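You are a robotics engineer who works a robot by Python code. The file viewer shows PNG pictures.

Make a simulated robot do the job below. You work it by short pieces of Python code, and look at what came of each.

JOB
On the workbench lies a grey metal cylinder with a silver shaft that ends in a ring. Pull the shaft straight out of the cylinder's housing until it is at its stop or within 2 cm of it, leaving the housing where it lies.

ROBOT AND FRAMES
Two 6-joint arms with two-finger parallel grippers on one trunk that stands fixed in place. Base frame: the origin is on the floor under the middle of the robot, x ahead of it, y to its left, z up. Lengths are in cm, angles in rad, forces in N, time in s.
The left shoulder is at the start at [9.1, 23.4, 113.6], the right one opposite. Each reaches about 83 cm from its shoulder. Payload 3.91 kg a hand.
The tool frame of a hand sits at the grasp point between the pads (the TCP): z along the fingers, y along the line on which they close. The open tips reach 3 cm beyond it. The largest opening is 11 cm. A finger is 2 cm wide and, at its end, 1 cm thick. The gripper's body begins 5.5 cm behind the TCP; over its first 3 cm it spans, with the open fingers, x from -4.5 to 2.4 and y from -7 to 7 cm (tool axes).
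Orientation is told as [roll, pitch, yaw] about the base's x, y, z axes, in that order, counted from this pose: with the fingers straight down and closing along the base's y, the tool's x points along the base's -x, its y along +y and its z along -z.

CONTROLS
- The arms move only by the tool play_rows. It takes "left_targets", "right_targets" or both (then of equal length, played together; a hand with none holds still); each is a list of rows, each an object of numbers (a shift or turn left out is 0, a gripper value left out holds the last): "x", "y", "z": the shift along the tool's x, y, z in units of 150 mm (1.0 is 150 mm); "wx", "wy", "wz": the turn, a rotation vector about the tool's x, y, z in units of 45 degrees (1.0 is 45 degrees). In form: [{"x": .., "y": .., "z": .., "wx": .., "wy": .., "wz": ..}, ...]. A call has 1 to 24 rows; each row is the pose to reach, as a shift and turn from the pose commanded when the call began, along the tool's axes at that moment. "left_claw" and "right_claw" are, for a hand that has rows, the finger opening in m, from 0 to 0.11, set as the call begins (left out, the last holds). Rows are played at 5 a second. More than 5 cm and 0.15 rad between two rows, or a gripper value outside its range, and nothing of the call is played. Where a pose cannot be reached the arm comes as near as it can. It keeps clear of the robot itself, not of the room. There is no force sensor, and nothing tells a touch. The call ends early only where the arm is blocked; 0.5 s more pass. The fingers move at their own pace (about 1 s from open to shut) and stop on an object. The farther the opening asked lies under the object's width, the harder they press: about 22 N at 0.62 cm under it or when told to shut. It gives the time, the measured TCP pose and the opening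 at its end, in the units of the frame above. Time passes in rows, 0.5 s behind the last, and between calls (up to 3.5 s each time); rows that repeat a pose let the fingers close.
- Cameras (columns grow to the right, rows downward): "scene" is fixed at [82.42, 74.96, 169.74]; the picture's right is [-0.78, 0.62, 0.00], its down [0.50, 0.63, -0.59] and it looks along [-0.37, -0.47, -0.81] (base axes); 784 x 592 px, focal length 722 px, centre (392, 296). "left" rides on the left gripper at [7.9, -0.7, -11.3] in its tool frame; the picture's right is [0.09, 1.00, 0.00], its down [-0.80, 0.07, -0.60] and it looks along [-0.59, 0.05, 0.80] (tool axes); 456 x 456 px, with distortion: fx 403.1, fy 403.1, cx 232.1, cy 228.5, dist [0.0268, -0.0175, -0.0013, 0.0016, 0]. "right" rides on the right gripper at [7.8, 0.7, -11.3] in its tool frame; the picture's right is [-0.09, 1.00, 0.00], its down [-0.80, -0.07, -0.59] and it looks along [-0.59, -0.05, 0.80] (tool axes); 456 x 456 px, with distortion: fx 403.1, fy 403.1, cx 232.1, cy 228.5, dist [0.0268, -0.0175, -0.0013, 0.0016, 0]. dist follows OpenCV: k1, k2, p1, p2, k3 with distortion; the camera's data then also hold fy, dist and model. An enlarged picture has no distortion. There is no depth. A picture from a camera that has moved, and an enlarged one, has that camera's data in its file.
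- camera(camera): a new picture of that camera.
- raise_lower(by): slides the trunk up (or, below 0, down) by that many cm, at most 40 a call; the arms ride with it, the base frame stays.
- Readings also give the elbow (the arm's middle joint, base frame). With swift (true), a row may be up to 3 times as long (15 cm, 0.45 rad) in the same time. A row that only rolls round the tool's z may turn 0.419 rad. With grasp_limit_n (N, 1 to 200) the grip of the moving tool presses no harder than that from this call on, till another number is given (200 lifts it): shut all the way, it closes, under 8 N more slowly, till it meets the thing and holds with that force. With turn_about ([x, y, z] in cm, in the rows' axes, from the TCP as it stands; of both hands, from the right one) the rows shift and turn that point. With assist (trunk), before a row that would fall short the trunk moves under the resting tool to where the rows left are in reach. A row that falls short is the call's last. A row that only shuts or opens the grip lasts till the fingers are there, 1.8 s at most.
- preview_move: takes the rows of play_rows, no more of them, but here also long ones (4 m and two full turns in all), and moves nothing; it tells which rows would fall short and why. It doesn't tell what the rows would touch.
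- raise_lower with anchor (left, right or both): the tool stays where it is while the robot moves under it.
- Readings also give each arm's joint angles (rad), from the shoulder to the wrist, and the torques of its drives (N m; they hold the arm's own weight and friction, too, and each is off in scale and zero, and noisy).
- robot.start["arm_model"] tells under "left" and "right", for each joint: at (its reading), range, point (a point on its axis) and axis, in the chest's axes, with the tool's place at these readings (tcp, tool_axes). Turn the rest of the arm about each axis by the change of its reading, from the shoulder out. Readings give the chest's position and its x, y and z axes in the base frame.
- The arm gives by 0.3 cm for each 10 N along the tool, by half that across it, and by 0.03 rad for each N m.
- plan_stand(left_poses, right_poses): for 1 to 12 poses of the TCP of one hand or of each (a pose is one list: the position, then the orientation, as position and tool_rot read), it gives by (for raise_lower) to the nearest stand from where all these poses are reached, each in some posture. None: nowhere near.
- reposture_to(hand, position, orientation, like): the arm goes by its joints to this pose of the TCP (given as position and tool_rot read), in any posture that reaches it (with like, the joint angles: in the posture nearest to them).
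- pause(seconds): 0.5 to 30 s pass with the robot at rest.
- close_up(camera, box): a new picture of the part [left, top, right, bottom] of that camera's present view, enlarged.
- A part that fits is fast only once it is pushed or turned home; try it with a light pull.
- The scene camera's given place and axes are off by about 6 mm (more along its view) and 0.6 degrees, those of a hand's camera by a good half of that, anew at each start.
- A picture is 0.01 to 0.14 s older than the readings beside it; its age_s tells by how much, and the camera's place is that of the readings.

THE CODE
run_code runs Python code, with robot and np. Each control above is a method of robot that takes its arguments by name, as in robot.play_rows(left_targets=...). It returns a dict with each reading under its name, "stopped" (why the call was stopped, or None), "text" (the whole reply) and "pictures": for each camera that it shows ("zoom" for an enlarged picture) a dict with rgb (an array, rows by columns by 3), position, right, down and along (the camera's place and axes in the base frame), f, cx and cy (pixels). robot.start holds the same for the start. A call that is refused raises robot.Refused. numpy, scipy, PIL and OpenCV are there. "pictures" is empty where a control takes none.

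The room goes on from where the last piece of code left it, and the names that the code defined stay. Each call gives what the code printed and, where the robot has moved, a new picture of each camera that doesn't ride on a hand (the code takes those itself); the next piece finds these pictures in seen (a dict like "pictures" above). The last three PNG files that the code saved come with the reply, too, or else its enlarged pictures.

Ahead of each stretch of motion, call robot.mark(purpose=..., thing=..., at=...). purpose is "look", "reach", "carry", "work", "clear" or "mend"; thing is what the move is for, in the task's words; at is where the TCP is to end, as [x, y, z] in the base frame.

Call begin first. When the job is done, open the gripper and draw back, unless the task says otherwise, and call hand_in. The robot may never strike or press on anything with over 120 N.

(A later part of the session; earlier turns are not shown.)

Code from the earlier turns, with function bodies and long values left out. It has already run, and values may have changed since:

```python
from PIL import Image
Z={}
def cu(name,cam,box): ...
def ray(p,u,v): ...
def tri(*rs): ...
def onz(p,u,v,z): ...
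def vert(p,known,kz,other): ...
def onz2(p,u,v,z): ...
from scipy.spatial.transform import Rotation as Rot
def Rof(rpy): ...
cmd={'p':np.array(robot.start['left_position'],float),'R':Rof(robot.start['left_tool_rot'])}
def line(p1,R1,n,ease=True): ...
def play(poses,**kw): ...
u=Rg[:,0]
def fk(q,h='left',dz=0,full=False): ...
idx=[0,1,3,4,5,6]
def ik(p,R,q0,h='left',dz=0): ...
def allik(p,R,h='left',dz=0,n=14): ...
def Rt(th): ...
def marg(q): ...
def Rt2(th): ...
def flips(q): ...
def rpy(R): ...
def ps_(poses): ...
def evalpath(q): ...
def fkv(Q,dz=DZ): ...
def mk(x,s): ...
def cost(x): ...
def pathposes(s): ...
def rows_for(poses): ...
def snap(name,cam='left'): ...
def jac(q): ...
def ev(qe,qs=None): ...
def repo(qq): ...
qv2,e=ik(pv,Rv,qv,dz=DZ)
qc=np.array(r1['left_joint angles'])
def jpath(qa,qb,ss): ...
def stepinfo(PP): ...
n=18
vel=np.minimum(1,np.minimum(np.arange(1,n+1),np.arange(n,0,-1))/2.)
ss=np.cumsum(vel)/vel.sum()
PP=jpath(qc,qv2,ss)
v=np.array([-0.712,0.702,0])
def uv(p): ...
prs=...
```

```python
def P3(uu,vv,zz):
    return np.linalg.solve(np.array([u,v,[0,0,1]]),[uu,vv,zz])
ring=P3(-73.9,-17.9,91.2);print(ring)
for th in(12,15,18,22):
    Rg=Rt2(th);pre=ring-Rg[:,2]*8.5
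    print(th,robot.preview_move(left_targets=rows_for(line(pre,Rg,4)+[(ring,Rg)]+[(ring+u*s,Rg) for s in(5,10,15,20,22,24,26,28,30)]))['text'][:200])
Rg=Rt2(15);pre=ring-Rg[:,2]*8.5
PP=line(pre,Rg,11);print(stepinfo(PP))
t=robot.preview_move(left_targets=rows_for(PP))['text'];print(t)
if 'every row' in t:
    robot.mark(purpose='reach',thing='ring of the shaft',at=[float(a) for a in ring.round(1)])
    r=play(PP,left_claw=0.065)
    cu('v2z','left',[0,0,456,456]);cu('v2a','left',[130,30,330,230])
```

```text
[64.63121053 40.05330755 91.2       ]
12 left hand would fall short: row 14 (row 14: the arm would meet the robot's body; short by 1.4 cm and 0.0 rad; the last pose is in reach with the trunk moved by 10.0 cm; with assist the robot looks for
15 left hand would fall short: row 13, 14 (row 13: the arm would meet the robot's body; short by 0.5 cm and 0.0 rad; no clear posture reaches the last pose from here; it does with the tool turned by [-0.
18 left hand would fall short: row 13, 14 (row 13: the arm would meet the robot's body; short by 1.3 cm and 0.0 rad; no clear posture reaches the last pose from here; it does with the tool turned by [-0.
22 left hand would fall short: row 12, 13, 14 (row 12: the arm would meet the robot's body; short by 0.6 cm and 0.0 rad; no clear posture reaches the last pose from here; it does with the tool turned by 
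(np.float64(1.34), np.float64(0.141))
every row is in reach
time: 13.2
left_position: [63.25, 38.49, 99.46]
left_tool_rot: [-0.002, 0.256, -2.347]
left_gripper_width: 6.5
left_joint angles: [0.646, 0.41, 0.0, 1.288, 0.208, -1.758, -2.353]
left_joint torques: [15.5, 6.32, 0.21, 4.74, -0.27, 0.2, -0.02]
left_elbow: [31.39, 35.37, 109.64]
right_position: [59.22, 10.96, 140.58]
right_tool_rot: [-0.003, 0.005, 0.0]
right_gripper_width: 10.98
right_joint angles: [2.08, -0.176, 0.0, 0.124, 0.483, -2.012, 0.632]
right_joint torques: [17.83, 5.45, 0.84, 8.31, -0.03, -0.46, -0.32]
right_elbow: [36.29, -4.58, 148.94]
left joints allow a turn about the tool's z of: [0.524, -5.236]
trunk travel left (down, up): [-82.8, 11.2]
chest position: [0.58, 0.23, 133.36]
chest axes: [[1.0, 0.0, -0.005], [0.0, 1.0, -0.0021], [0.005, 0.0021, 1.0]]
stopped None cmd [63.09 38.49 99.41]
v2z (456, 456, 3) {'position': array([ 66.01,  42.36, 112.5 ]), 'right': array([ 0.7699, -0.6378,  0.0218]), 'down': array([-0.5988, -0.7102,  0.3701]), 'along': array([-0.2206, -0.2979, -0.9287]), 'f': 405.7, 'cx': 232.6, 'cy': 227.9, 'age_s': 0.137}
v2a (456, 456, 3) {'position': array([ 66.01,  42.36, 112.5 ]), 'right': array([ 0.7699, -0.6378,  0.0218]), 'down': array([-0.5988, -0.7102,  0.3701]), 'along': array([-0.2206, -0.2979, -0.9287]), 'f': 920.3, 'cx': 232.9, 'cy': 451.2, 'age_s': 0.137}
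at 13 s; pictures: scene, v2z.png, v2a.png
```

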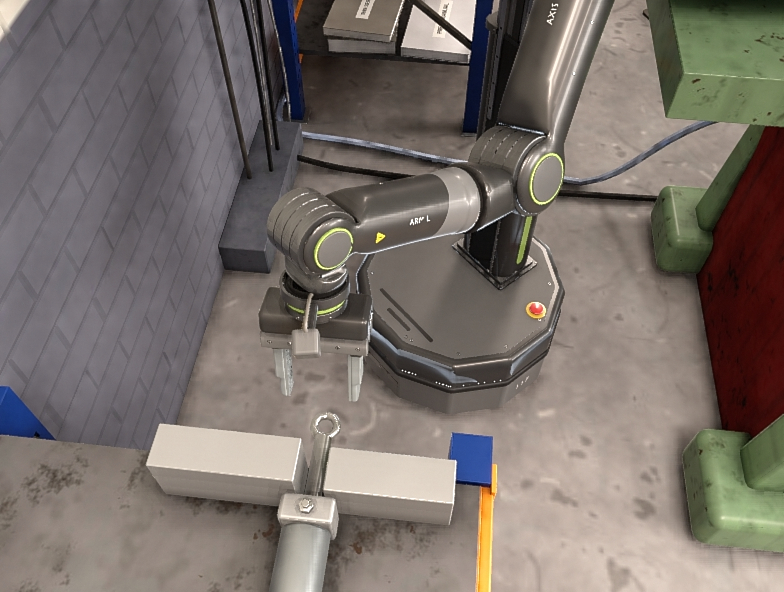

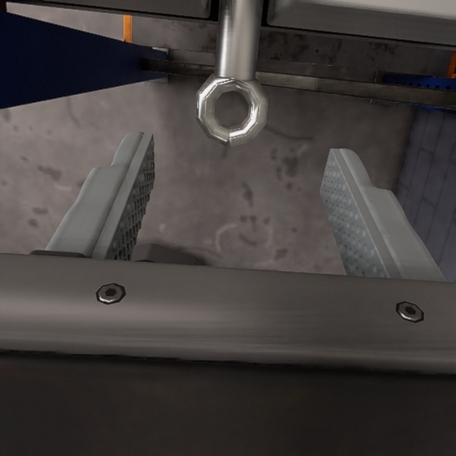

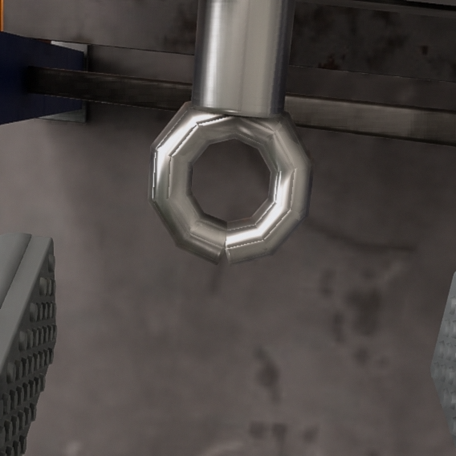

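```python
x,e=tri(ray(Z['s_ring'],365,151),ray(Z['v2a'],231,181));print(x,e,uv(x))
for zz in(90,90.5,91,91.5):print(uv(onz(Z['v2a'],231,181,zz)),np.linalg.norm(onz(Z['v2a'],151,177,zz)-onz(Z['v2a'],310,186,zz)).round(2), np.linalg.norm(onz(Z['s_ring'],274,143,zz)-onz(Z['s_ring'],455,160,zz)).round(2))
def proj(p,X):
    d=np.array(X)-p['position'];w=d@p['along'];return np.array([p['cx']+p['f']*(d@p['right'])/w,p['cy']+p['f']*(d@p['down'])/w]).round(1)
pt,Rm=np.array(r['left_position']),Rof(r['left_tool_rot'])
for a in((1,3.25,3),(-1,3.25,3),(1,-3.25,3),(-1,-3.25,3),(0,0,0)):print(a,proj(Z['v2z'],pt+Rm@np.array(a)))
cu('v2b','left',[170,0,310,140]);cu('v2c','left',[90,110,230,250]);cu('v2d','left',[280,120,420,260]);
```

```text
[65.16 40.75 93.54] [0.0, 0.0] [-74.77 -17.79  93.54]
[-74.44 -17.88  90.  ] 3.75 3.74
[-74.49 -17.88  90.5 ] 3.67 3.73
[-74.53 -17.86  91.  ] 3.59 3.7
[-74.58 -17.84  91.5 ] 3.5 3.67
(1, 3.25, 3) [319.  156.8]
(-1, 3.25, 3) [308.8 199.9]
(1, -3.25, 3) [151.7 143.5]
(-1, -3.25, 3) [153.2 188.4]
(0, 0, 0) [234.3 215.5]
v2b (456, 456, 3) {'position': array([ 66.01,  42.36, 112.5 ]), 'right': array([ 0.7699, -0.6378,  0.0218]), 'down': array([-0.5988, -0.7102,  0.3701]), 'along': array([-0.2206, -0.2979, -0.9287]), 'f': 1316.8, 'cx': 202.5, 'cy': 741.9, 'age_s': 0.137}
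v2c (456, 456, 3) {'position': array([ 66.01,  42.36, 112.5 ]), 'right': array([ 0.7699, -0.6378,  0.0218]), 'down': array([-0.5988, -0.7102,  0.3701]), 'along': array([-0.2206, -0.2979, -0.9287]), 'f': 1315.3, 'cx': 462.9, 'cy': 385.5, 'age_s': 0.137}
v2d (456, 456, 3) {'position': array([ 66.01,  42.36, 112.5 ]), 'right': array([ 0.7699, -0.6378,  0.0218]), 'down': array([-0.5988, -0.7102,  0.3701]), 'along': array([-0.2206, -0.2979, -0.9287]), 'f': 1316.8, 'cx': -154.7, 'cy': 353.0, 'age_s': 0.137}
at 13 s; pictures: v2b.png, v2c.png, v2d.png
```

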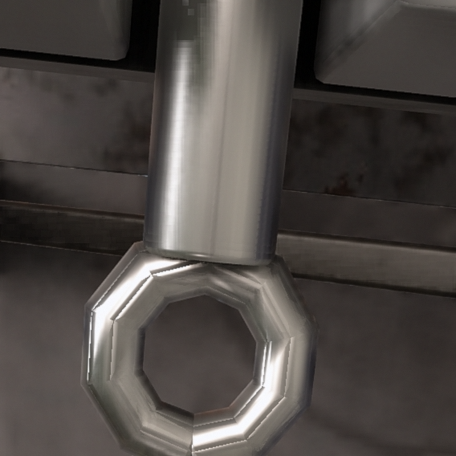

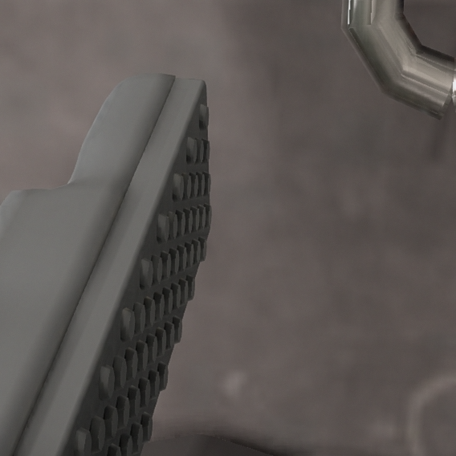

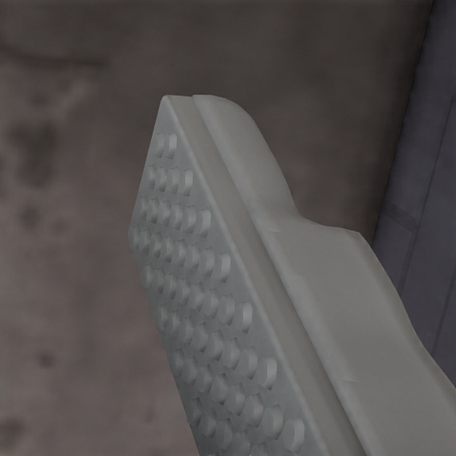

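```python
for a,b in(((133,426),(126,58)),((252,436),(318,82))):
    x,e=tri(ray(Z['v1a'],*a),ray(Z['v2b'],*b));print(uv(x),e)
ring=P3(-74.25,-17.62,90.4)
g=ring+Rg[:,0]*0.4-Rg[:,2]*0.8;print(ring,g)
robot.mark(purpose='reach',thing='ring of the shaft',at=[float(a) for a in g.round(1)])
r=play(line(g,Rg,6))
cu('v3z','left',[0,0,456,456]);cu('s3','scene',[250,380,410,540]);
```

```text
[-78.95 -16.23  87.42] [0.06, 0.06]
[-78.86 -19.55  87.46] [0.04, 0.04]
[64.67754908 40.49916659 90.4       ] [64.80345572 40.62684361 91.27626828]
time: 14.9
left_position: [64.73, 40.55, 91.46]
left_tool_rot: [-0.002, 0.256, -2.349]
left_gripper_width: 6.5
left_joint angles: [0.66, 0.386, 0.0, 0.976, 0.182, -1.463, -2.402]
left_joint torques: [15.05, 6.77, 0.28, 4.83, -0.26, 0.27, 0.0]
left_elbow: [31.74, 34.61, 109.5]
right_position: [59.22, 10.95, 140.59]
right_tool_rot: [-0.003, 0.005, 0.0]
right_gripper_width: 10.98
right_joint angles: [2.08, -0.176, 0.0, 0.124, 0.483, -2.012, 0.632]
right_joint torques: [18.71, 5.85, 0.95, 8.16, 0.01, -0.35, -0.28]
right_elbow: [36.29, -4.58, 148.94]
left joints allow a turn about the tool's z of: [0.524, -5.411]
trunk travel left (down, up): [-82.8, 11.2]
chest position: [0.59, 0.23, 133.36]
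chest axes: [[1.0, 0.0, -0.0051], [0.0, 1.0, -0.0021], [0.0051, 0.0021, 1.0]]
stopped None cmd [64.8  40.63 91.28]
v3z (456, 456, 3) {'position': array([ 67.66,  44.28, 104.38]), 'right': array([ 0.7719, -0.6354,  0.0203]), 'down': array([-0.596 , -0.712 ,  0.3712]), 'along': array([-0.2215, -0.2986, -0.9283]), 'f': 405.7, 'cx': 232.6, 'cy': 227.9, 'age_s': 0.114}
s3 (592, 784, 3) {'position': array([ 82.42,  74.96, 169.74]), 'right': array([-0.784 ,  0.6207,  0.    ]), 'down': array([ 0.4997,  0.6311, -0.5933]), 'along': array([-0.3683, -0.4651, -0.805 ]), 'f': 2672.4, 'cx': 621.4, 'cy': -310.8, 'age_s': 0.121}
at 15 s; pictures: scene, v3z.png, s3.png
```

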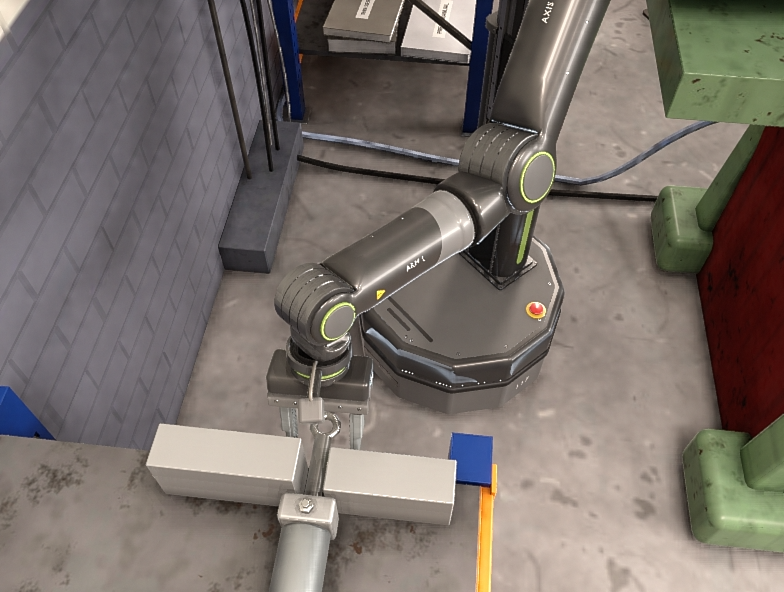

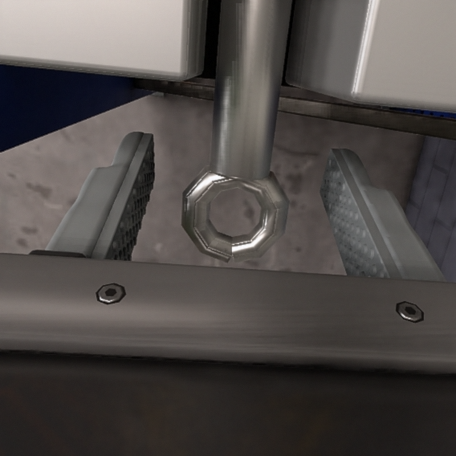

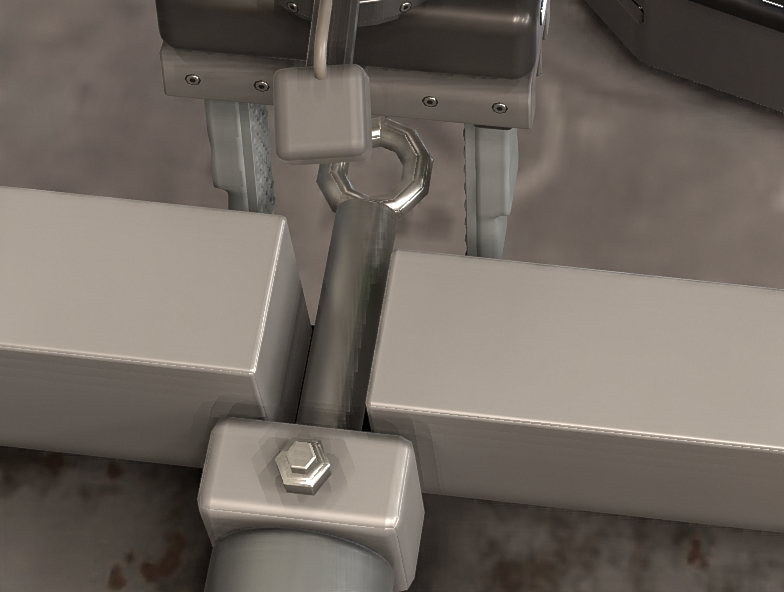

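```python
g=cmd['p']-Rg[:,1]*0.1
r=play([(g,Rg)],left_claw=0.0)
rg0=r
cu('g0','left',[130,110,330,310])
if 3.2<r['left_gripper_width']<3.9:
    robot.mark(purpose='work',thing='shaft',at=[float(a) for a in (g+u*12).round(1)])
    r=play(line(g+u*12,Rg,12))
    cu('g1','left',[130,110,330,310]);cu('s4','scene',[230,290,430,592])
    print('pulled',(np.array(r['left_position'])-rg0['left_position'])@u)
```

```text
time: 16.2
left_position: [64.74, 40.71, 91.21]
left_tool_rot: [-0.003, 0.259, -2.347]
left_gripper_width: 3.64
left_joint angles: [0.656, 0.386, 0.0, 0.979, 0.178, -1.459, -2.402]
left_joint torques: [16.41, 6.48, 0.16, 5.62, -0.09, 0.33, 0.02]
left_elbow: [32.02, 34.48, 109.58]
right_position: [59.23, 10.98, 140.58]
right_tool_rot: [-0.003, 0.005, 0.0]
right_gripper_width: 10.98
right_joint angles: [2.079, -0.176, 0.0, 0.124, 0.483, -2.012, 0.632]
right_joint torques: [18.59, 6.51, 0.4, 7.61, -0.08, -0.5, -0.42]
right_elbow: [36.8, -4.62, 148.86]
left joints allow a turn about the tool's z of: [0.524, -5.411]
trunk travel left (down, up): [-82.8, 11.2]
chest position: [0.59, 0.27, 133.36]
chest axes: [[1.0, 0.0001, -0.0051], [-0.0001, 1.0, -0.0024], [0.0051, 0.0024, 1.0]]
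stopped None cmd [64.73 40.7  91.28]
g0 (456, 456, 3) {'position': array([ 67.63,  44.36, 104.35]), 'right': array([ 0.7709, -0.6367,  0.0178]), 'down': array([-0.5972, -0.7128,  0.3676]), 'along': array([-0.2214, -0.294 , -0.9298]), 'f': 920.8, 'cx': 233.0, 'cy': 269.8, 'age_s': 0.126}
time: 19.0
left_position: [56.22, 31.92, 91.37]
left_tool_rot: [-0.003, 0.259, -2.349]
left_gripper_width: 0.0
left_joint angles: [0.405, 0.22, 0.0, 1.496, 0.028, -1.716, -2.309]
left_joint torques: [12.39, 3.36, 0.25, 4.95, -0.29, 0.19, 0.01]
left_elbow: [24.17, 30.21, 102.9]
right_position: [59.34, 10.94, 140.47]
right_tool_rot: [-0.005, 0.005, 0.0]
right_gripper_width: 10.98
right_joint angles: [2.079, -0.178, 0.0, 0.122, 0.482, -2.012, 0.632]
right_joint torques: [18.22, 5.59, 0.29, 7.68, 0.04, -0.47, -0.36]
right_elbow: [36.13, -4.3, 149.12]
left joints allow a turn about the tool's z of: [0.698, -5.236]
trunk travel left (down, up): [-82.8, 11.2]
chest position: [0.54, 0.21, 133.36]
chest axes: [[1.0, 0.0, -0.0047], [0.0, 1.0, -0.0019], [0.0047, 0.0019, 1.0]]
stopped None cmd [56.31 32.15 91.28]
g1 (456, 456, 3) {'position': array([ 59.16,  35.73, 104.45]), 'right': array([ 0.77  , -0.6377,  0.0186]), 'down': array([-0.598 , -0.7114,  0.3693]), 'along': array([-0.2223, -0.2954, -0.9291]), 'f': 920.8, 'cx': 233.0, 'cy': 269.8, 'age_s': 0.116}
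s4 (592, 784, 3) {'position': array([ 82.42,  74.96, 169.74]), 'right': array([-0.784 ,  0.6207,  0.    ]), 'down': array([ 0.4997,  0.6311, -0.5933]), 'along': array([-0.3683, -0.4651, -0.805 ]), 'f': 1415.8, 'cx': 513.5, 'cy': 11.8, 'age_s': 0.122}
pulled 12.24105295577964
at 19 s; pictures: scene, g0.png, g1.png, s4.png
```

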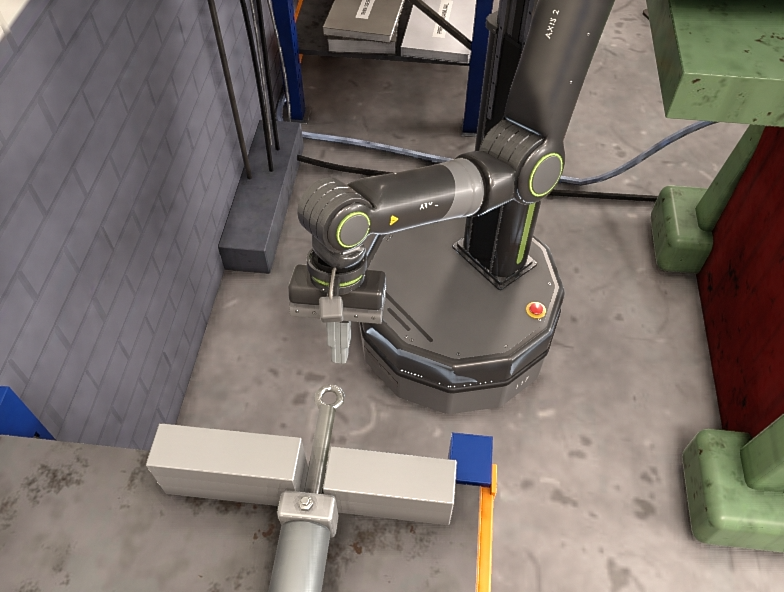

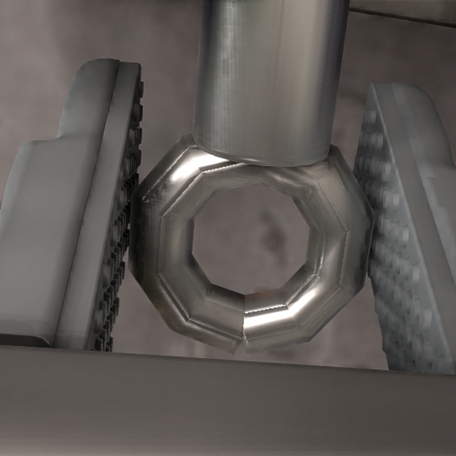

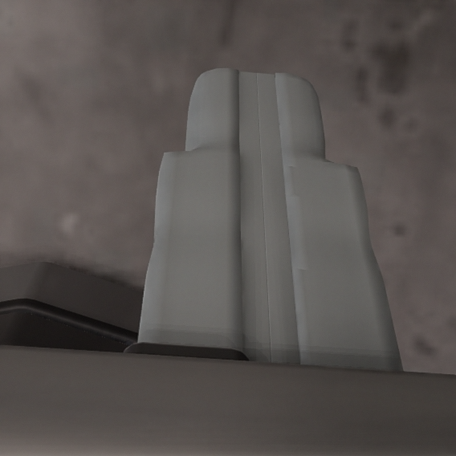

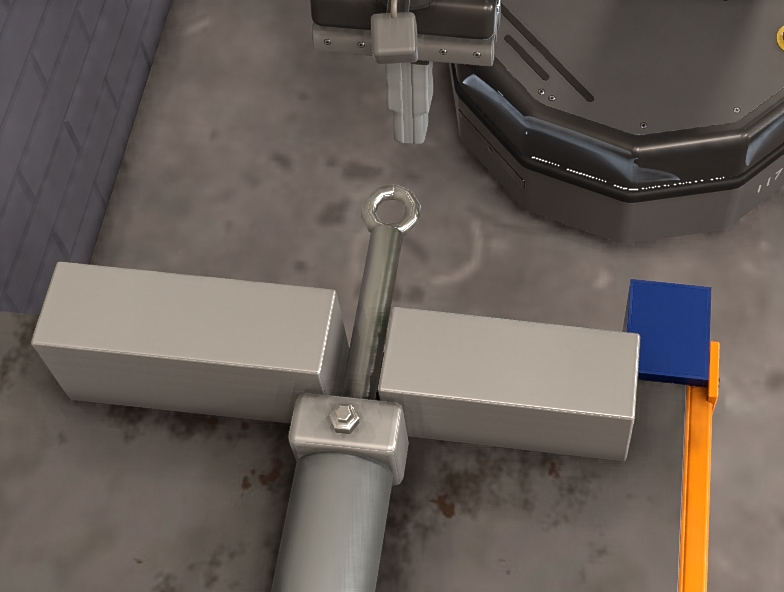

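```python
cu('s5','scene',[290,370,380,530])
a0=onz(Z['s_ring'],365,151,90.4);a1=onz(Z['s4'],391,208,90.4);print(uv(a0),uv(a1),uv(a1-a0))
print('nipple',uv(onz(Z['s2'],333,316,94.6)),uv(onz(Z['s4'],343,412,94.6)))
print('block',uv(onz(Z['s2'],317,119,95.8)),uv(onz(Z['s4'],334,291,95.8)))
ring1=ring+(a1-a0)
for th in(8,10,12,15):
    R_=Rt2(th);g1=ring1-u*2.8
    print(th,robot.preview_move(left_targets=rows_for([(g1,R_)]+[(g1+u*s,R_) for s in(5,10,15,18,20,22,24,26)]))['text'][:160])
```

```text
s5 (592, 784, 3) {'position': array([ 82.42,  74.96, 169.74]), 'right': array([-0.784 ,  0.6207,  0.    ]), 'down': array([ 0.4997,  0.6311, -0.5933]), 'along': array([-0.3683, -0.4651, -0.805 ]), 'f': 2672.4, 'cx': 602.9, 'cy': -273.8, 'age_s': 0.122}
[-73.26 -18.27  90.4 ] [-69.26 -18.41  90.4 ] [ 4.   -0.14  0.  ]
nipple [-84.42 -18.23  94.6 ] [-84.17 -18.36  94.6 ]
block [-77.72 -19.92  95.8 ] [-77.71 -19.94  95.8 ]
8 every row is in reach
10 every row is in reach
12 every row is in reach
15 every row is in reach
at 19 s; pictures: scene, s5.png
```

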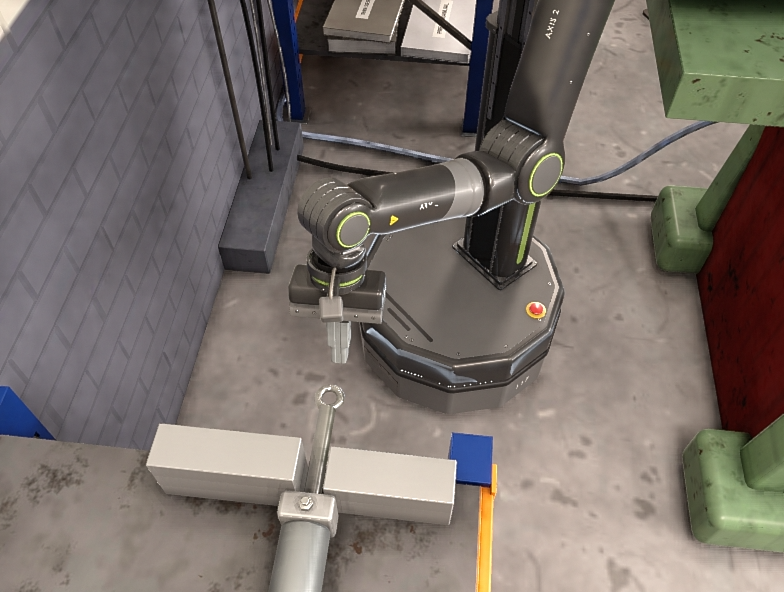

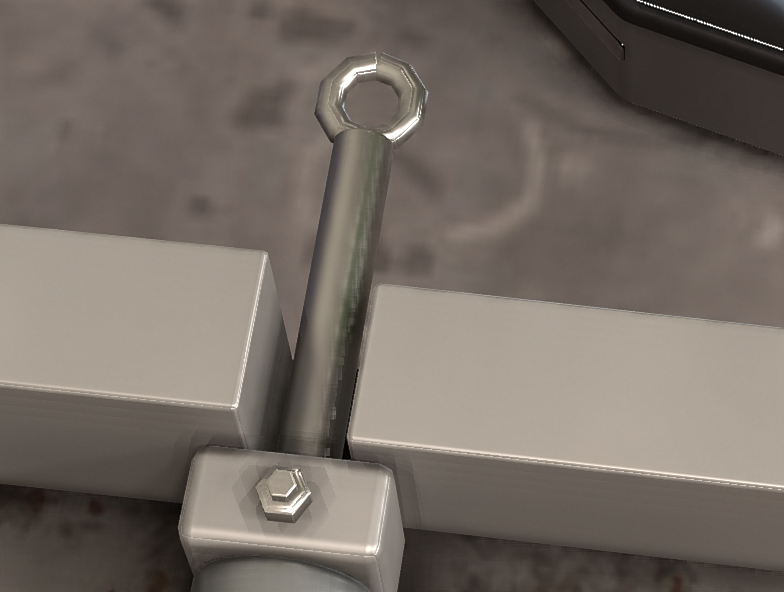

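```python
Rg=Rt2(10)
g1=P3(-74.25+4.0-2.85,-17.66,90.6);print(g1)
robot.mark(purpose='mend',thing='shaft behind the ring',at=[float(a) for a in g1.round(1)])
p0=cmd['p'].copy();Ra=cmd['R'];w=Rot.from_matrix(Ra.T@Rg).as_rotvec()
ss=[0.01,0.04,0.09,0.17,0.28,0.43,0.59,0.74,0.87,0.96,1.0]
PP=[(p0+(g1-p0)*s,Ra@Rot.from_rotvec(w*s).as_matrix()) for s in ss]
r=play(PP,left_claw=0.06)
cu('g2','left',[0,0,456,456]);cu('s6','scene',[250,350,410,540]);
```

```text
[63.89863197 39.65217374 90.6       ]
time: 21.6
left_position: [63.9, 39.64, 90.67]
left_tool_rot: [-0.001, 0.172, -2.349]
left_gripper_width: 5.98
left_joint angles: [0.67, 0.387, 0.0, 0.944, 0.241, -1.504, -2.414]
left_joint torques: [15.78, 6.75, 0.19, 4.88, -0.13, 0.2, -0.02]
left_elbow: [32.02, 34.62, 109.58]
right_position: [59.39, 10.96, 140.51]
right_tool_rot: [-0.005, 0.005, 0.0]
right_gripper_width: 10.98
right_joint angles: [2.08, -0.178, 0.0, 0.122, 0.483, -2.012, 0.632]
right_joint torques: [18.58, 6.6, 0.49, 7.78, 0.01, -0.48, -0.35]
right_elbow: [36.13, -4.3, 149.12]
left joints allow a turn about the tool's z of: [0.524, -5.411]
trunk travel left (down, up): [-82.8, 11.2]
chest position: [0.59, 0.23, 133.36]
chest axes: [[1.0, 0.0, -0.0051], [0.0, 1.0, -0.0021], [0.0051, 0.0021, 1.0]]
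stopped None cmd [63.9  39.65 90.6 ]
g2 (456, 456, 3) {'position': array([ 67.57,  44.17, 103.24]), 'right': array([ 0.7716, -0.636 ,  0.0133]), 'down': array([-0.5728, -0.6855,  0.4495]), 'along': array([-0.2767, -0.3545, -0.8931]), 'f': 405.7, 'cx': 232.6, 'cy': 227.9, 'age_s': 0.123}
s6 (592, 784, 3) {'position': array([ 82.42,  74.96, 169.74]), 'right': array([-0.784 ,  0.6207,  0.    ]), 'down': array([ 0.4997,  0.6311, -0.5933]), 'along': array([-0.3683, -0.4651, -0.805 ]), 'f': 2250.4, 'cx': 585.2, 'cy': -168.3, 'age_s': 0.13}
at 22 s; pictures: scene, g2.png, s6.png
```

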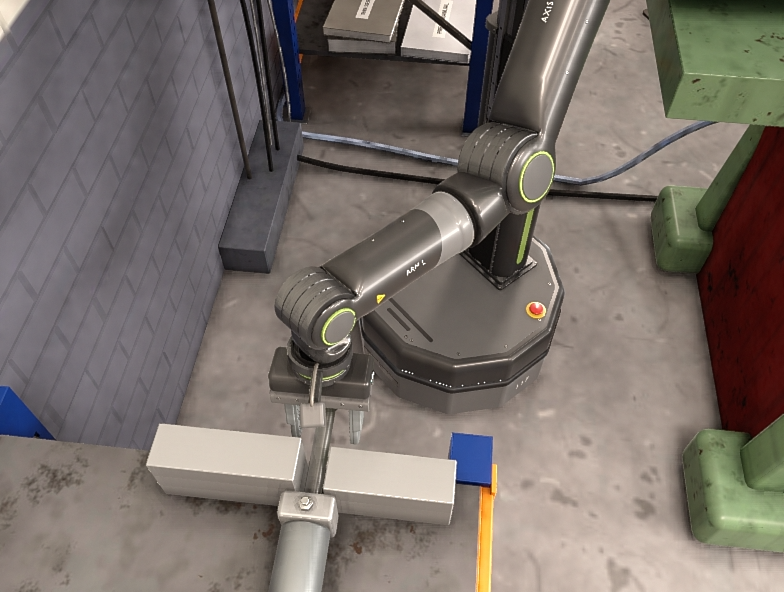

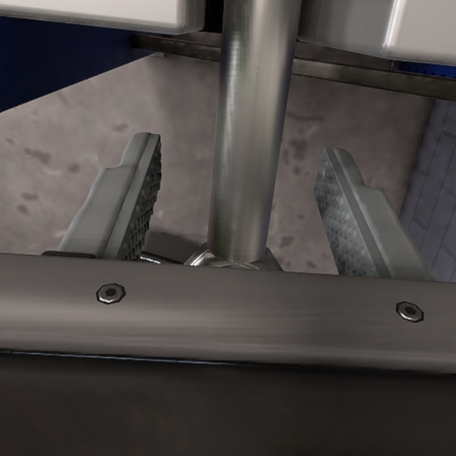

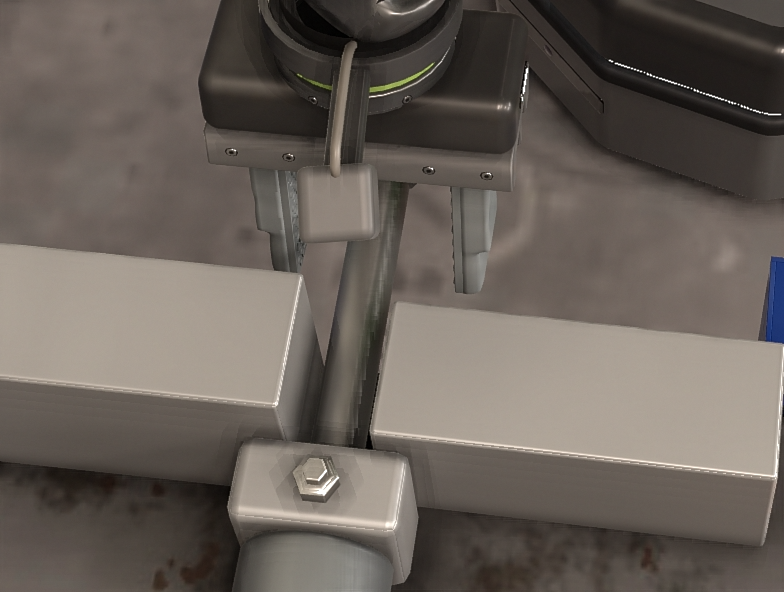

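```python
def quiet(poses,**kw):
    r=robot.play_rows(left_targets=rows_for(poses),**kw)
    cmd['p'],cmd['R']=np.array(poses[-1][0],float),poses[-1][1]
    return r
def Jv(q):
    Q=np.tile(q,(7,1))
    for k,i in enumerate(idx):Q[k+1,i]+=1e-4
    P,R,_=fkv(Q);return (P[1:]-P[0])/1e-4/100
LOG=[]
def rep(r):
    p=np.array(r['left_position']);R_=Rof(r['left_tool_rot']);q=np.array(r['left_joint angles']);tq=np.array(r['left_joint torques'])
    J=Jv(q)@u
    d=cmd['p']-p
    print('t',r['time'],'cmd',round((cmd['p']-g1)@u,2),'got',round((p-g1)@u,2),'err uvz',uv(d),'rot',Rot.from_matrix(cmd['R'].T@R_).as_rotvec().round(3),'w',r['left_gripper_width'],'stop',r['stopped'])
    print('   tq',tq[idx],'lever',J.round(3),'F6',round((tq[5]-0.22)/J[4],1),'chest',r['chest position'])
    LOG.append(r)
r=quiet([(g1,Rg)],left_claw=0.0);rep(r)
if 1.6<r['left_gripper_width']<2.4:
    robot.mark(purpose='work',thing='shaft',at=[float(a) for a in (g1+u*2).round(1)])
    r=quiet(line(g1+u*2,Rg,5,ease=False));rep(r)
cu('g3','left',[130,110,330,310]);cu('s7','scene',[250,350,410,540]);
```

```text
t 22.7 cmd 0.0 got -0.03 err uvz [ 0.03 -0.01 -0.12] rot [ 0.002 -0.001 -0.001] w 1.98 stop None
   tq [15.29  5.72  5.3   0.12  0.28  0.03] lever [-0.23  -0.449 -0.069  0.124 -0.14   0.   ] F6 -0.4 chest [0.53, 0.24, 133.36]
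t 24.1 cmd 2.0 got 1.52 err uvz [ 0.48 -0.04 -0.15] rot [ 0.002  0.001 -0.001] w 1.98 stop None
   tq [13.2   0.07  4.34  1.47 -1.07  0.02] lever [-0.229 -0.443 -0.056  0.128 -0.136  0.   ] F6 9.5 chest [0.81, 0.53, 133.38]
g3 (456, 456, 3) {'position': array([ 66.4 ,  43.18, 103.34]), 'right': array([ 0.7697, -0.6382,  0.0141]), 'down': array([-0.5768, -0.6858,  0.4439]), 'along': array([-0.2736, -0.3498, -0.896 ]), 'f': 920.8, 'cx': 233.0, 'cy': 269.8, 'age_s': 0.13}
s7 (592, 784, 3) {'position': array([ 82.42,  74.96, 169.74]), 'right': array([-0.784 ,  0.6207,  0.    ]), 'down': array([ 0.4997,  0.6311, -0.5933]), 'along': array([-0.3683, -0.4651, -0.805 ]), 'f': 2250.4, 'cx': 585.2, 'cy': -168.3, 'age_s': 0.137}
at 24 s; pictures: scene, g3.png, s7.png
```

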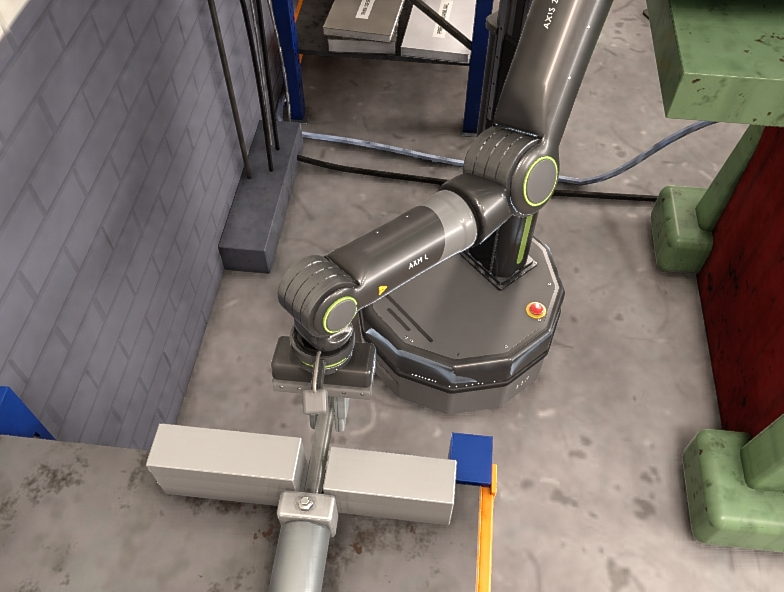

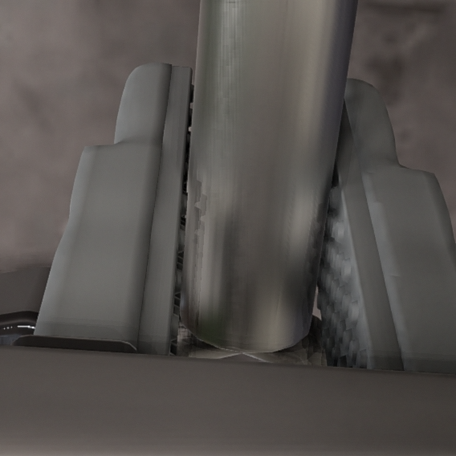

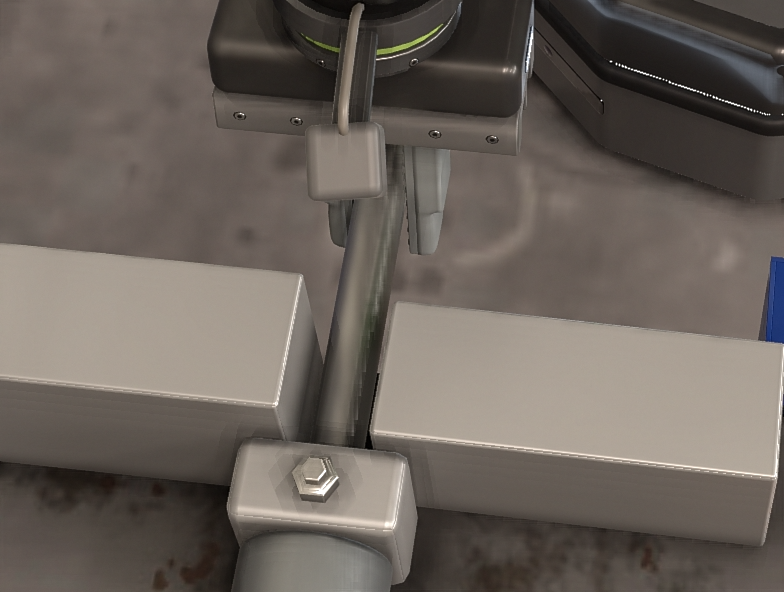

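```python
def force(r):
    q=np.array(r['left_joint angles']);tq=np.array(r['left_joint torques']);J=Jv(q)@u
    return (tq[5]-0.2)/J[4]
robot.mark(purpose='work',thing='shaft',at=[float(a) for a in (g1+u*18).round(1)])
s=2
for k in range(4):
    s+=3
    r=quiet(line(g1+u*s,Rg,6,ease=False));rep(r)
    lag=(cmd['p']-np.array(r['left_position']))@u
    z_=cu('p%d'%k,'left',[130,110,330,310]) if False else robot.close_up(camera='left',box=[130,110,330,310])['pictures']['zoom']
    Z['p%d'%k]=z_
    if r['stopped'] or force(r)>18 or lag>0.9 or abs(r['left_gripper_width']-1.98)>0.12:print('halt');break
Image.fromarray(np.hstack([Z['p%d'%j]['rgb'] for j in range(k+1)])).save('pp.png')
cu('s8','scene',[230,250,430,592]);
```

```text
t 25.7 cmd 5.0 got 4.5 err uvz [ 0.5   0.03 -0.27] rot [ 0.002  0.001 -0.001] w 1.98 stop None
   tq [11.63  0.9   4.14  1.3  -1.28  0.07] lever [-0.229 -0.435 -0.042  0.133 -0.131  0.   ] F6 11.4 chest [0.83, 0.48, 133.38]
t 27.3 cmd 8.0 got 7.69 err uvz [ 0.31 -0.04 -0.15] rot [ 0.002  0.001 -0.001] w 1.98 stop None
   tq [10.58 -0.19  4.68  1.29 -1.25  0.07] lever [-0.229 -0.426 -0.034  0.136 -0.128  0.   ] F6 11.5 chest [0.84, 0.48, 133.38]
t 29.0 cmd 11.0 got 10.14 err uvz [ 0.86 -0.28 -0.07] rot [0.003 0.006 0.003] w 1.98 stop None
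   tq [ 7.37 -5.21  4.52  2.66 -2.72  0.15] lever [-0.229 -0.415 -0.03   0.137 -0.125  0.   ] F6 23.5 chest [1.14, 0.72, 133.29]
halt
s8 (592, 784, 3) {'position': array([ 82.42,  74.96, 169.74]), 'right': array([-0.784 ,  0.6207,  0.    ]), 'down': array([ 0.4997,  0.6311, -0.5933]), 'along': array([-0.3683, -0.4651, -0.805 ]), 'f': 1250.2, 'cx': 499.3, 'cy': 79.6, 'age_s': 0.136}
at 29 s; pictures: scene, pp.png, s8.png
```

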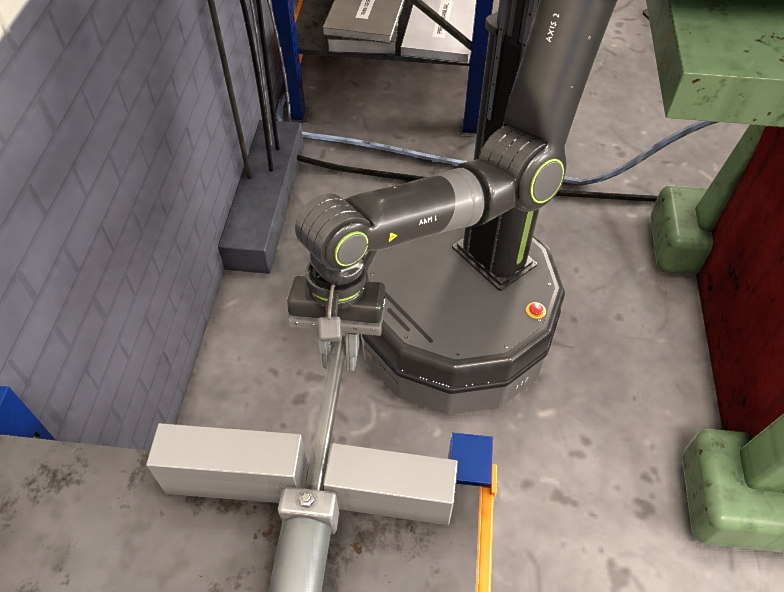

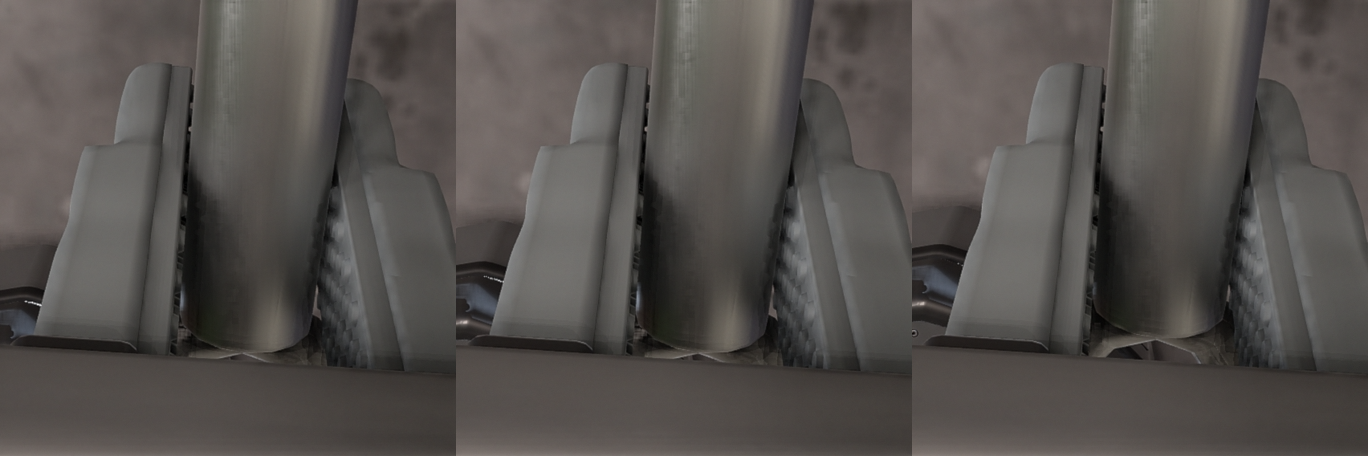

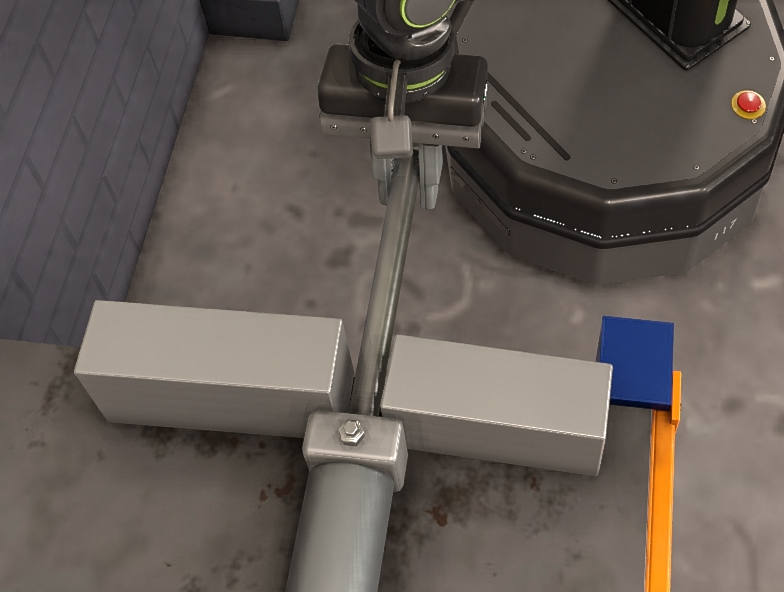

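```python
cu('s9','scene',[250,400,400,592]);cu('s10','scene',[290,420,510,592]);cu('s11','scene',[130,400,340,560]);
```

```text
s9 (592, 784, 3) {'position': array([ 82.42,  74.96, 169.74]), 'right': array([-0.784 ,  0.6207,  0.    ]), 'down': array([ 0.4997,  0.6311, -0.5933]), 'along': array([-0.3683, -0.4651, -0.805 ]), 'f': 2227.0, 'cx': 598.6, 'cy': -320.7, 'age_s': 0.136}
s10 (592, 784, 3) {'position': array([ 82.42,  74.96, 169.74]), 'right': array([-0.784 ,  0.6207,  0.    ]), 'down': array([ 0.4997,  0.6311, -0.5933]), 'along': array([-0.3683, -0.4651, -0.805 ]), 'f': 2485.9, 'cx': 364.5, 'cy': -426.8, 'age_s': 0.136}
s11 (592, 784, 3) {'position': array([ 82.42,  74.96, 169.74]), 'right': array([-0.784 ,  0.6207,  0.    ]), 'down': array([ 0.4997,  0.6311, -0.5933]), 'along': array([-0.3683, -0.4651, -0.805 ]), 'f': 2672.4, 'cx': 972.9, 'cy': -384.8, 'age_s': 0.136}
at 29 s; pictures: s9.png, s10.png, s11.png
```

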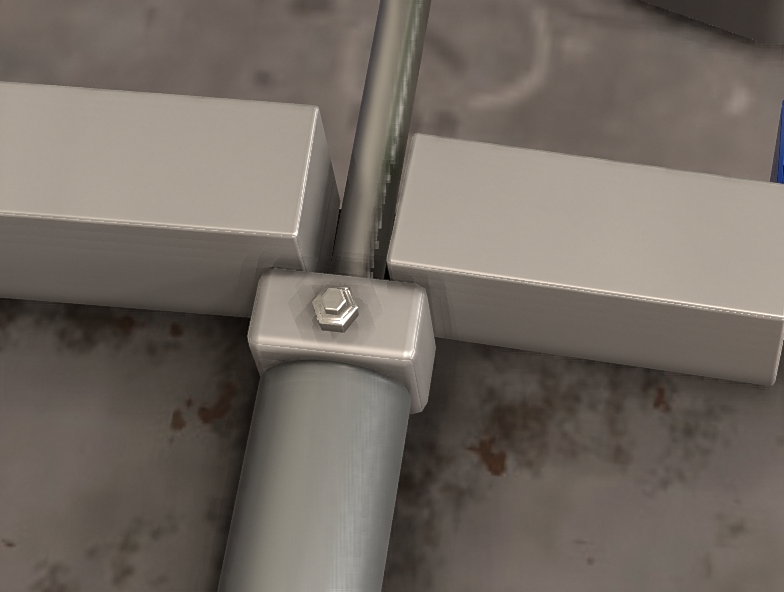

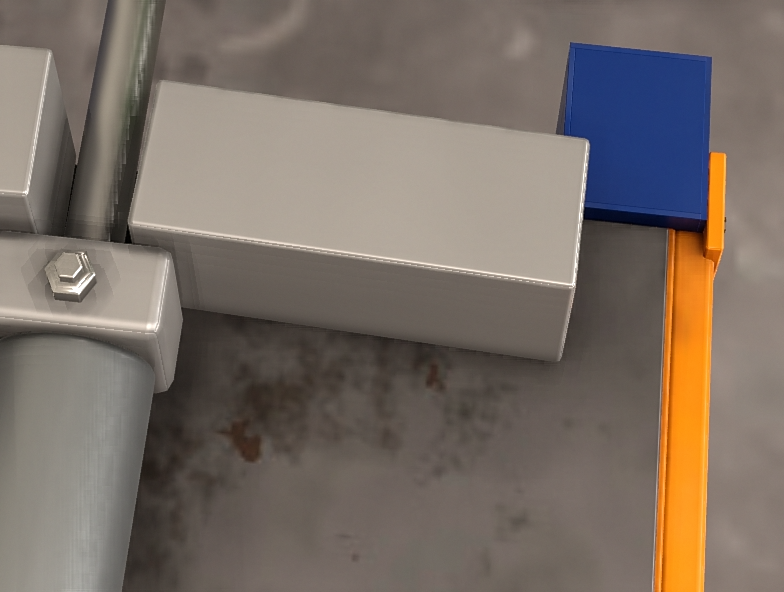

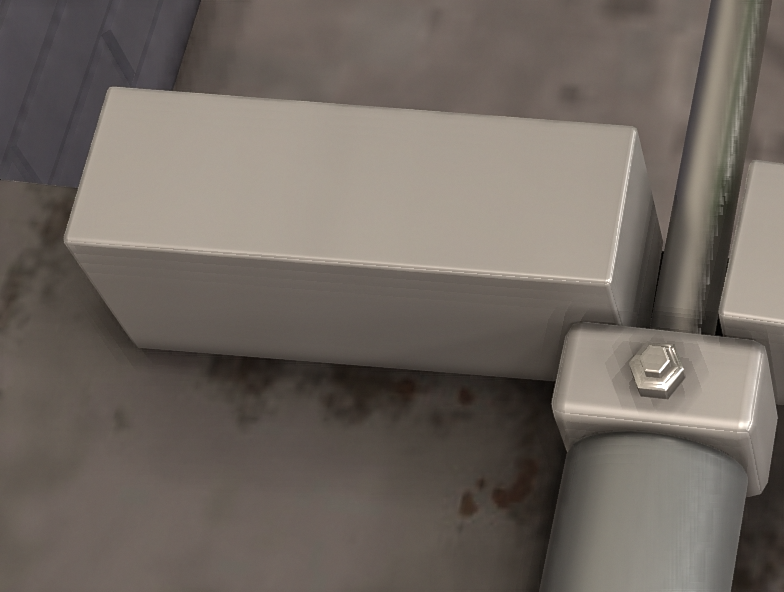

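```python
print('nipple moved',uv(onz(Z['s9'],335,299,94.6)-onz(Z['s2'],333,316,94.6)))
pe=cmd['p']-u*0.7
Re=Rt2(28);top=pe+[0,0,13]+u*2
w=Rot.from_matrix(Rg.T@Re).as_rotvec()
PP=[(cmd['p']-u*0.4,Rg),(pe,Rg),(pe,Rg),(pe,Rg)]
for sv in(0.02,0.08,0.2,0.37,0.56,0.74,0.88,0.97,1.0):
    PP.append((pe+np.array([0,0,13])*sv+u*2*sv**2,Rg@Rot.from_rotvec(w*sv).as_matrix()))
t=robot.preview_move(left_targets=rows_for(PP))['text'];print(t,stepinfo(PP))
if 'every row' in t:
    robot.mark(purpose='clear',thing='shaft',at=[float(a) for a in top.round(1)])
    r=play(PP,left_claw=0.09)
    cu('e1','scene',[230,280,430,592]);cu('e2','left',[0,0,456,456])
```

```text
nipple moved [ 0.61 -0.04  0.  ]
every row is in reach (np.float64(2.5), np.float64(0.06))
time: 32.6
left_position: [55.52, 30.91, 103.55]
left_tool_rot: [-0.003, 0.483, -2.354]
left_gripper_width: 8.99
left_joint angles: [0.45, 0.169, 0.0, 1.85, -0.201, -1.957, -2.393]
left_joint torques: [11.55, 3.17, 0.04, 4.22, -0.26, 0.39, 0.01]
left_elbow: [25.89, 28.06, 103.2]
right_position: [59.24, 10.87, 140.46]
right_tool_rot: [-0.001, 0.004, 0.0]
right_gripper_width: 10.98
right_joint angles: [2.084, -0.178, 0.0, 0.112, 0.485, -2.005, 0.628]
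right_joint torques: [17.36, 6.14, 0.61, 7.84, -0.09, -0.47, -0.33]
right_elbow: [36.03, -4.48, 149.37]
left joints allow a turn about the tool's z of: [0.524, -5.411]
trunk travel left (down, up): [-82.8, 11.2]
chest position: [0.5, 0.25, 133.21]
chest axes: [[1.0, 0.0, -0.0046], [0.0, 1.0, -0.0016], [0.0046, 0.0016, 1.0]]
stopped None cmd [ 55.26  30.89 103.6 ]
e1 (592, 784, 3) {'position': array([ 82.42,  74.96, 169.74]), 'right': array([-0.784 ,  0.6207,  0.    ]), 'down': array([ 0.4997,  0.6311, -0.5933]), 'along': array([-0.3683, -0.4651, -0.805 ]), 'f': 1370.4, 'cx': 509.6, 'cy': 30.4, 'age_s': 0.14}
e2 (456, 456, 3) {'position': array([ 56.27,  32.33, 117.4 ]), 'right': array([ 0.763 , -0.6453,  0.0389]), 'down': array([-0.6427, -0.7506,  0.1536]), 'along': array([-0.07  , -0.1422, -0.9874]), 'f': 405.7, 'cx': 232.6, 'cy': 227.9, 'age_s': 0.133}
at 33 s; pictures: scene, e1.png, e2.png
```

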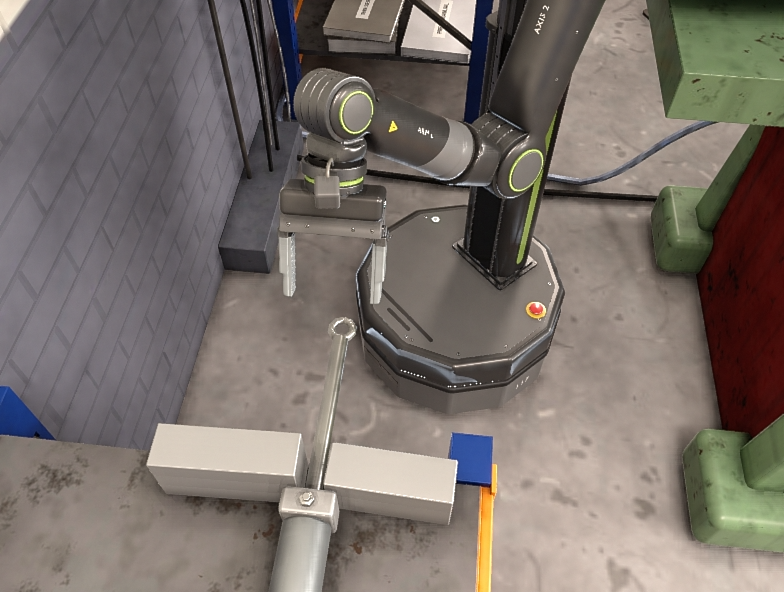

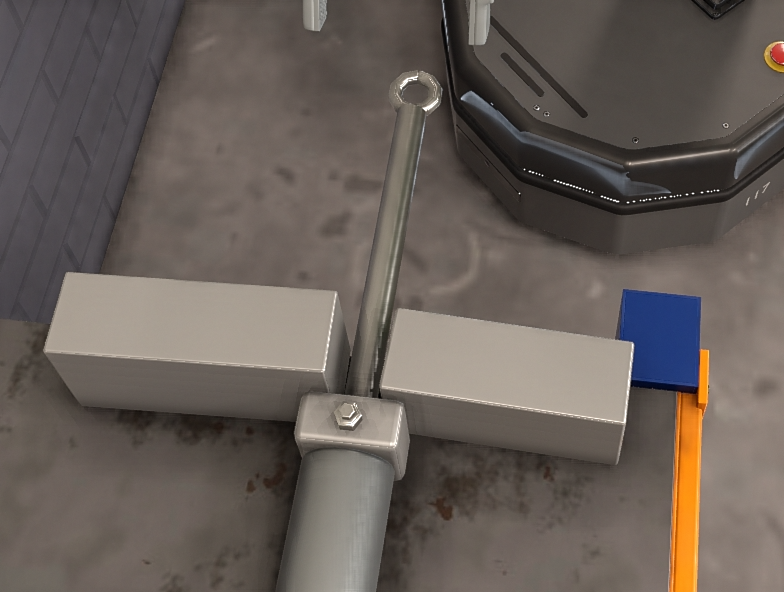

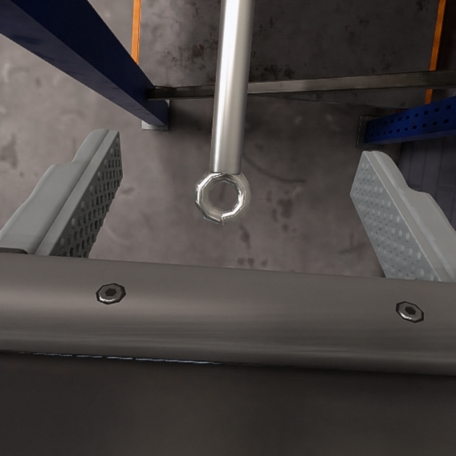

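```python
rg=onz(Z['e1'],416,92,90.4);nip=onz(Z['e1'],347,410,94.6);nip0=onz(Z['s2'],333,316,94.6)
print('ring',uv(rg-a0),'housing',uv(nip-nip0),'extension',round(float((rg-a0-(nip-nip0))@u),2))
cu('e3','scene',[230,280,430,592])
import cv2
f=lambda k,b:cv2.cvtColor(Z[k]['rgb'][b[1]:b[3],b[0]:b[2]],cv2.COLOR_RGB2GRAY).astype(np.float32)
print(cv2.phaseCorrelate(f('e1',(376,52,440,132)),f('e3',(376,52,440,132))))
```

```text
ring [14.14 -0.03  0.  ] housing [ 0.71 -0.08  0.  ] extension 13.43
e3 (592, 784, 3) {'position': array([ 82.42,  74.96, 169.74]), 'right': array([-0.784 ,  0.6207,  0.    ]), 'down': array([ 0.4997,  0.6311, -0.5933]), 'along': array([-0.3683, -0.4651, -0.805 ]), 'f': 1370.4, 'cx': 509.6, 'cy': 30.4, 'age_s': 0.14}
((0.01658895105083147, -0.007658968825126067), 0.9914006734266877)
at 33 s; pictures: e3.png
```

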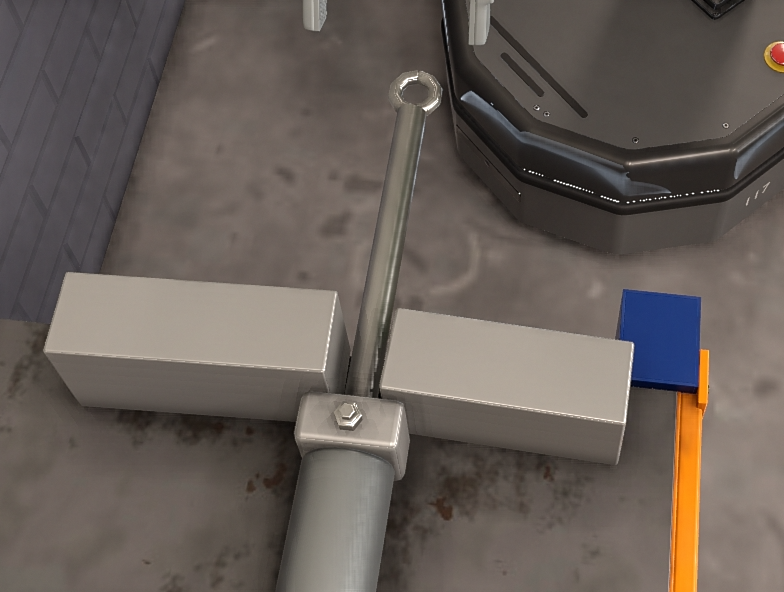

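Request:
hand_in()

```text
Handed in.
```

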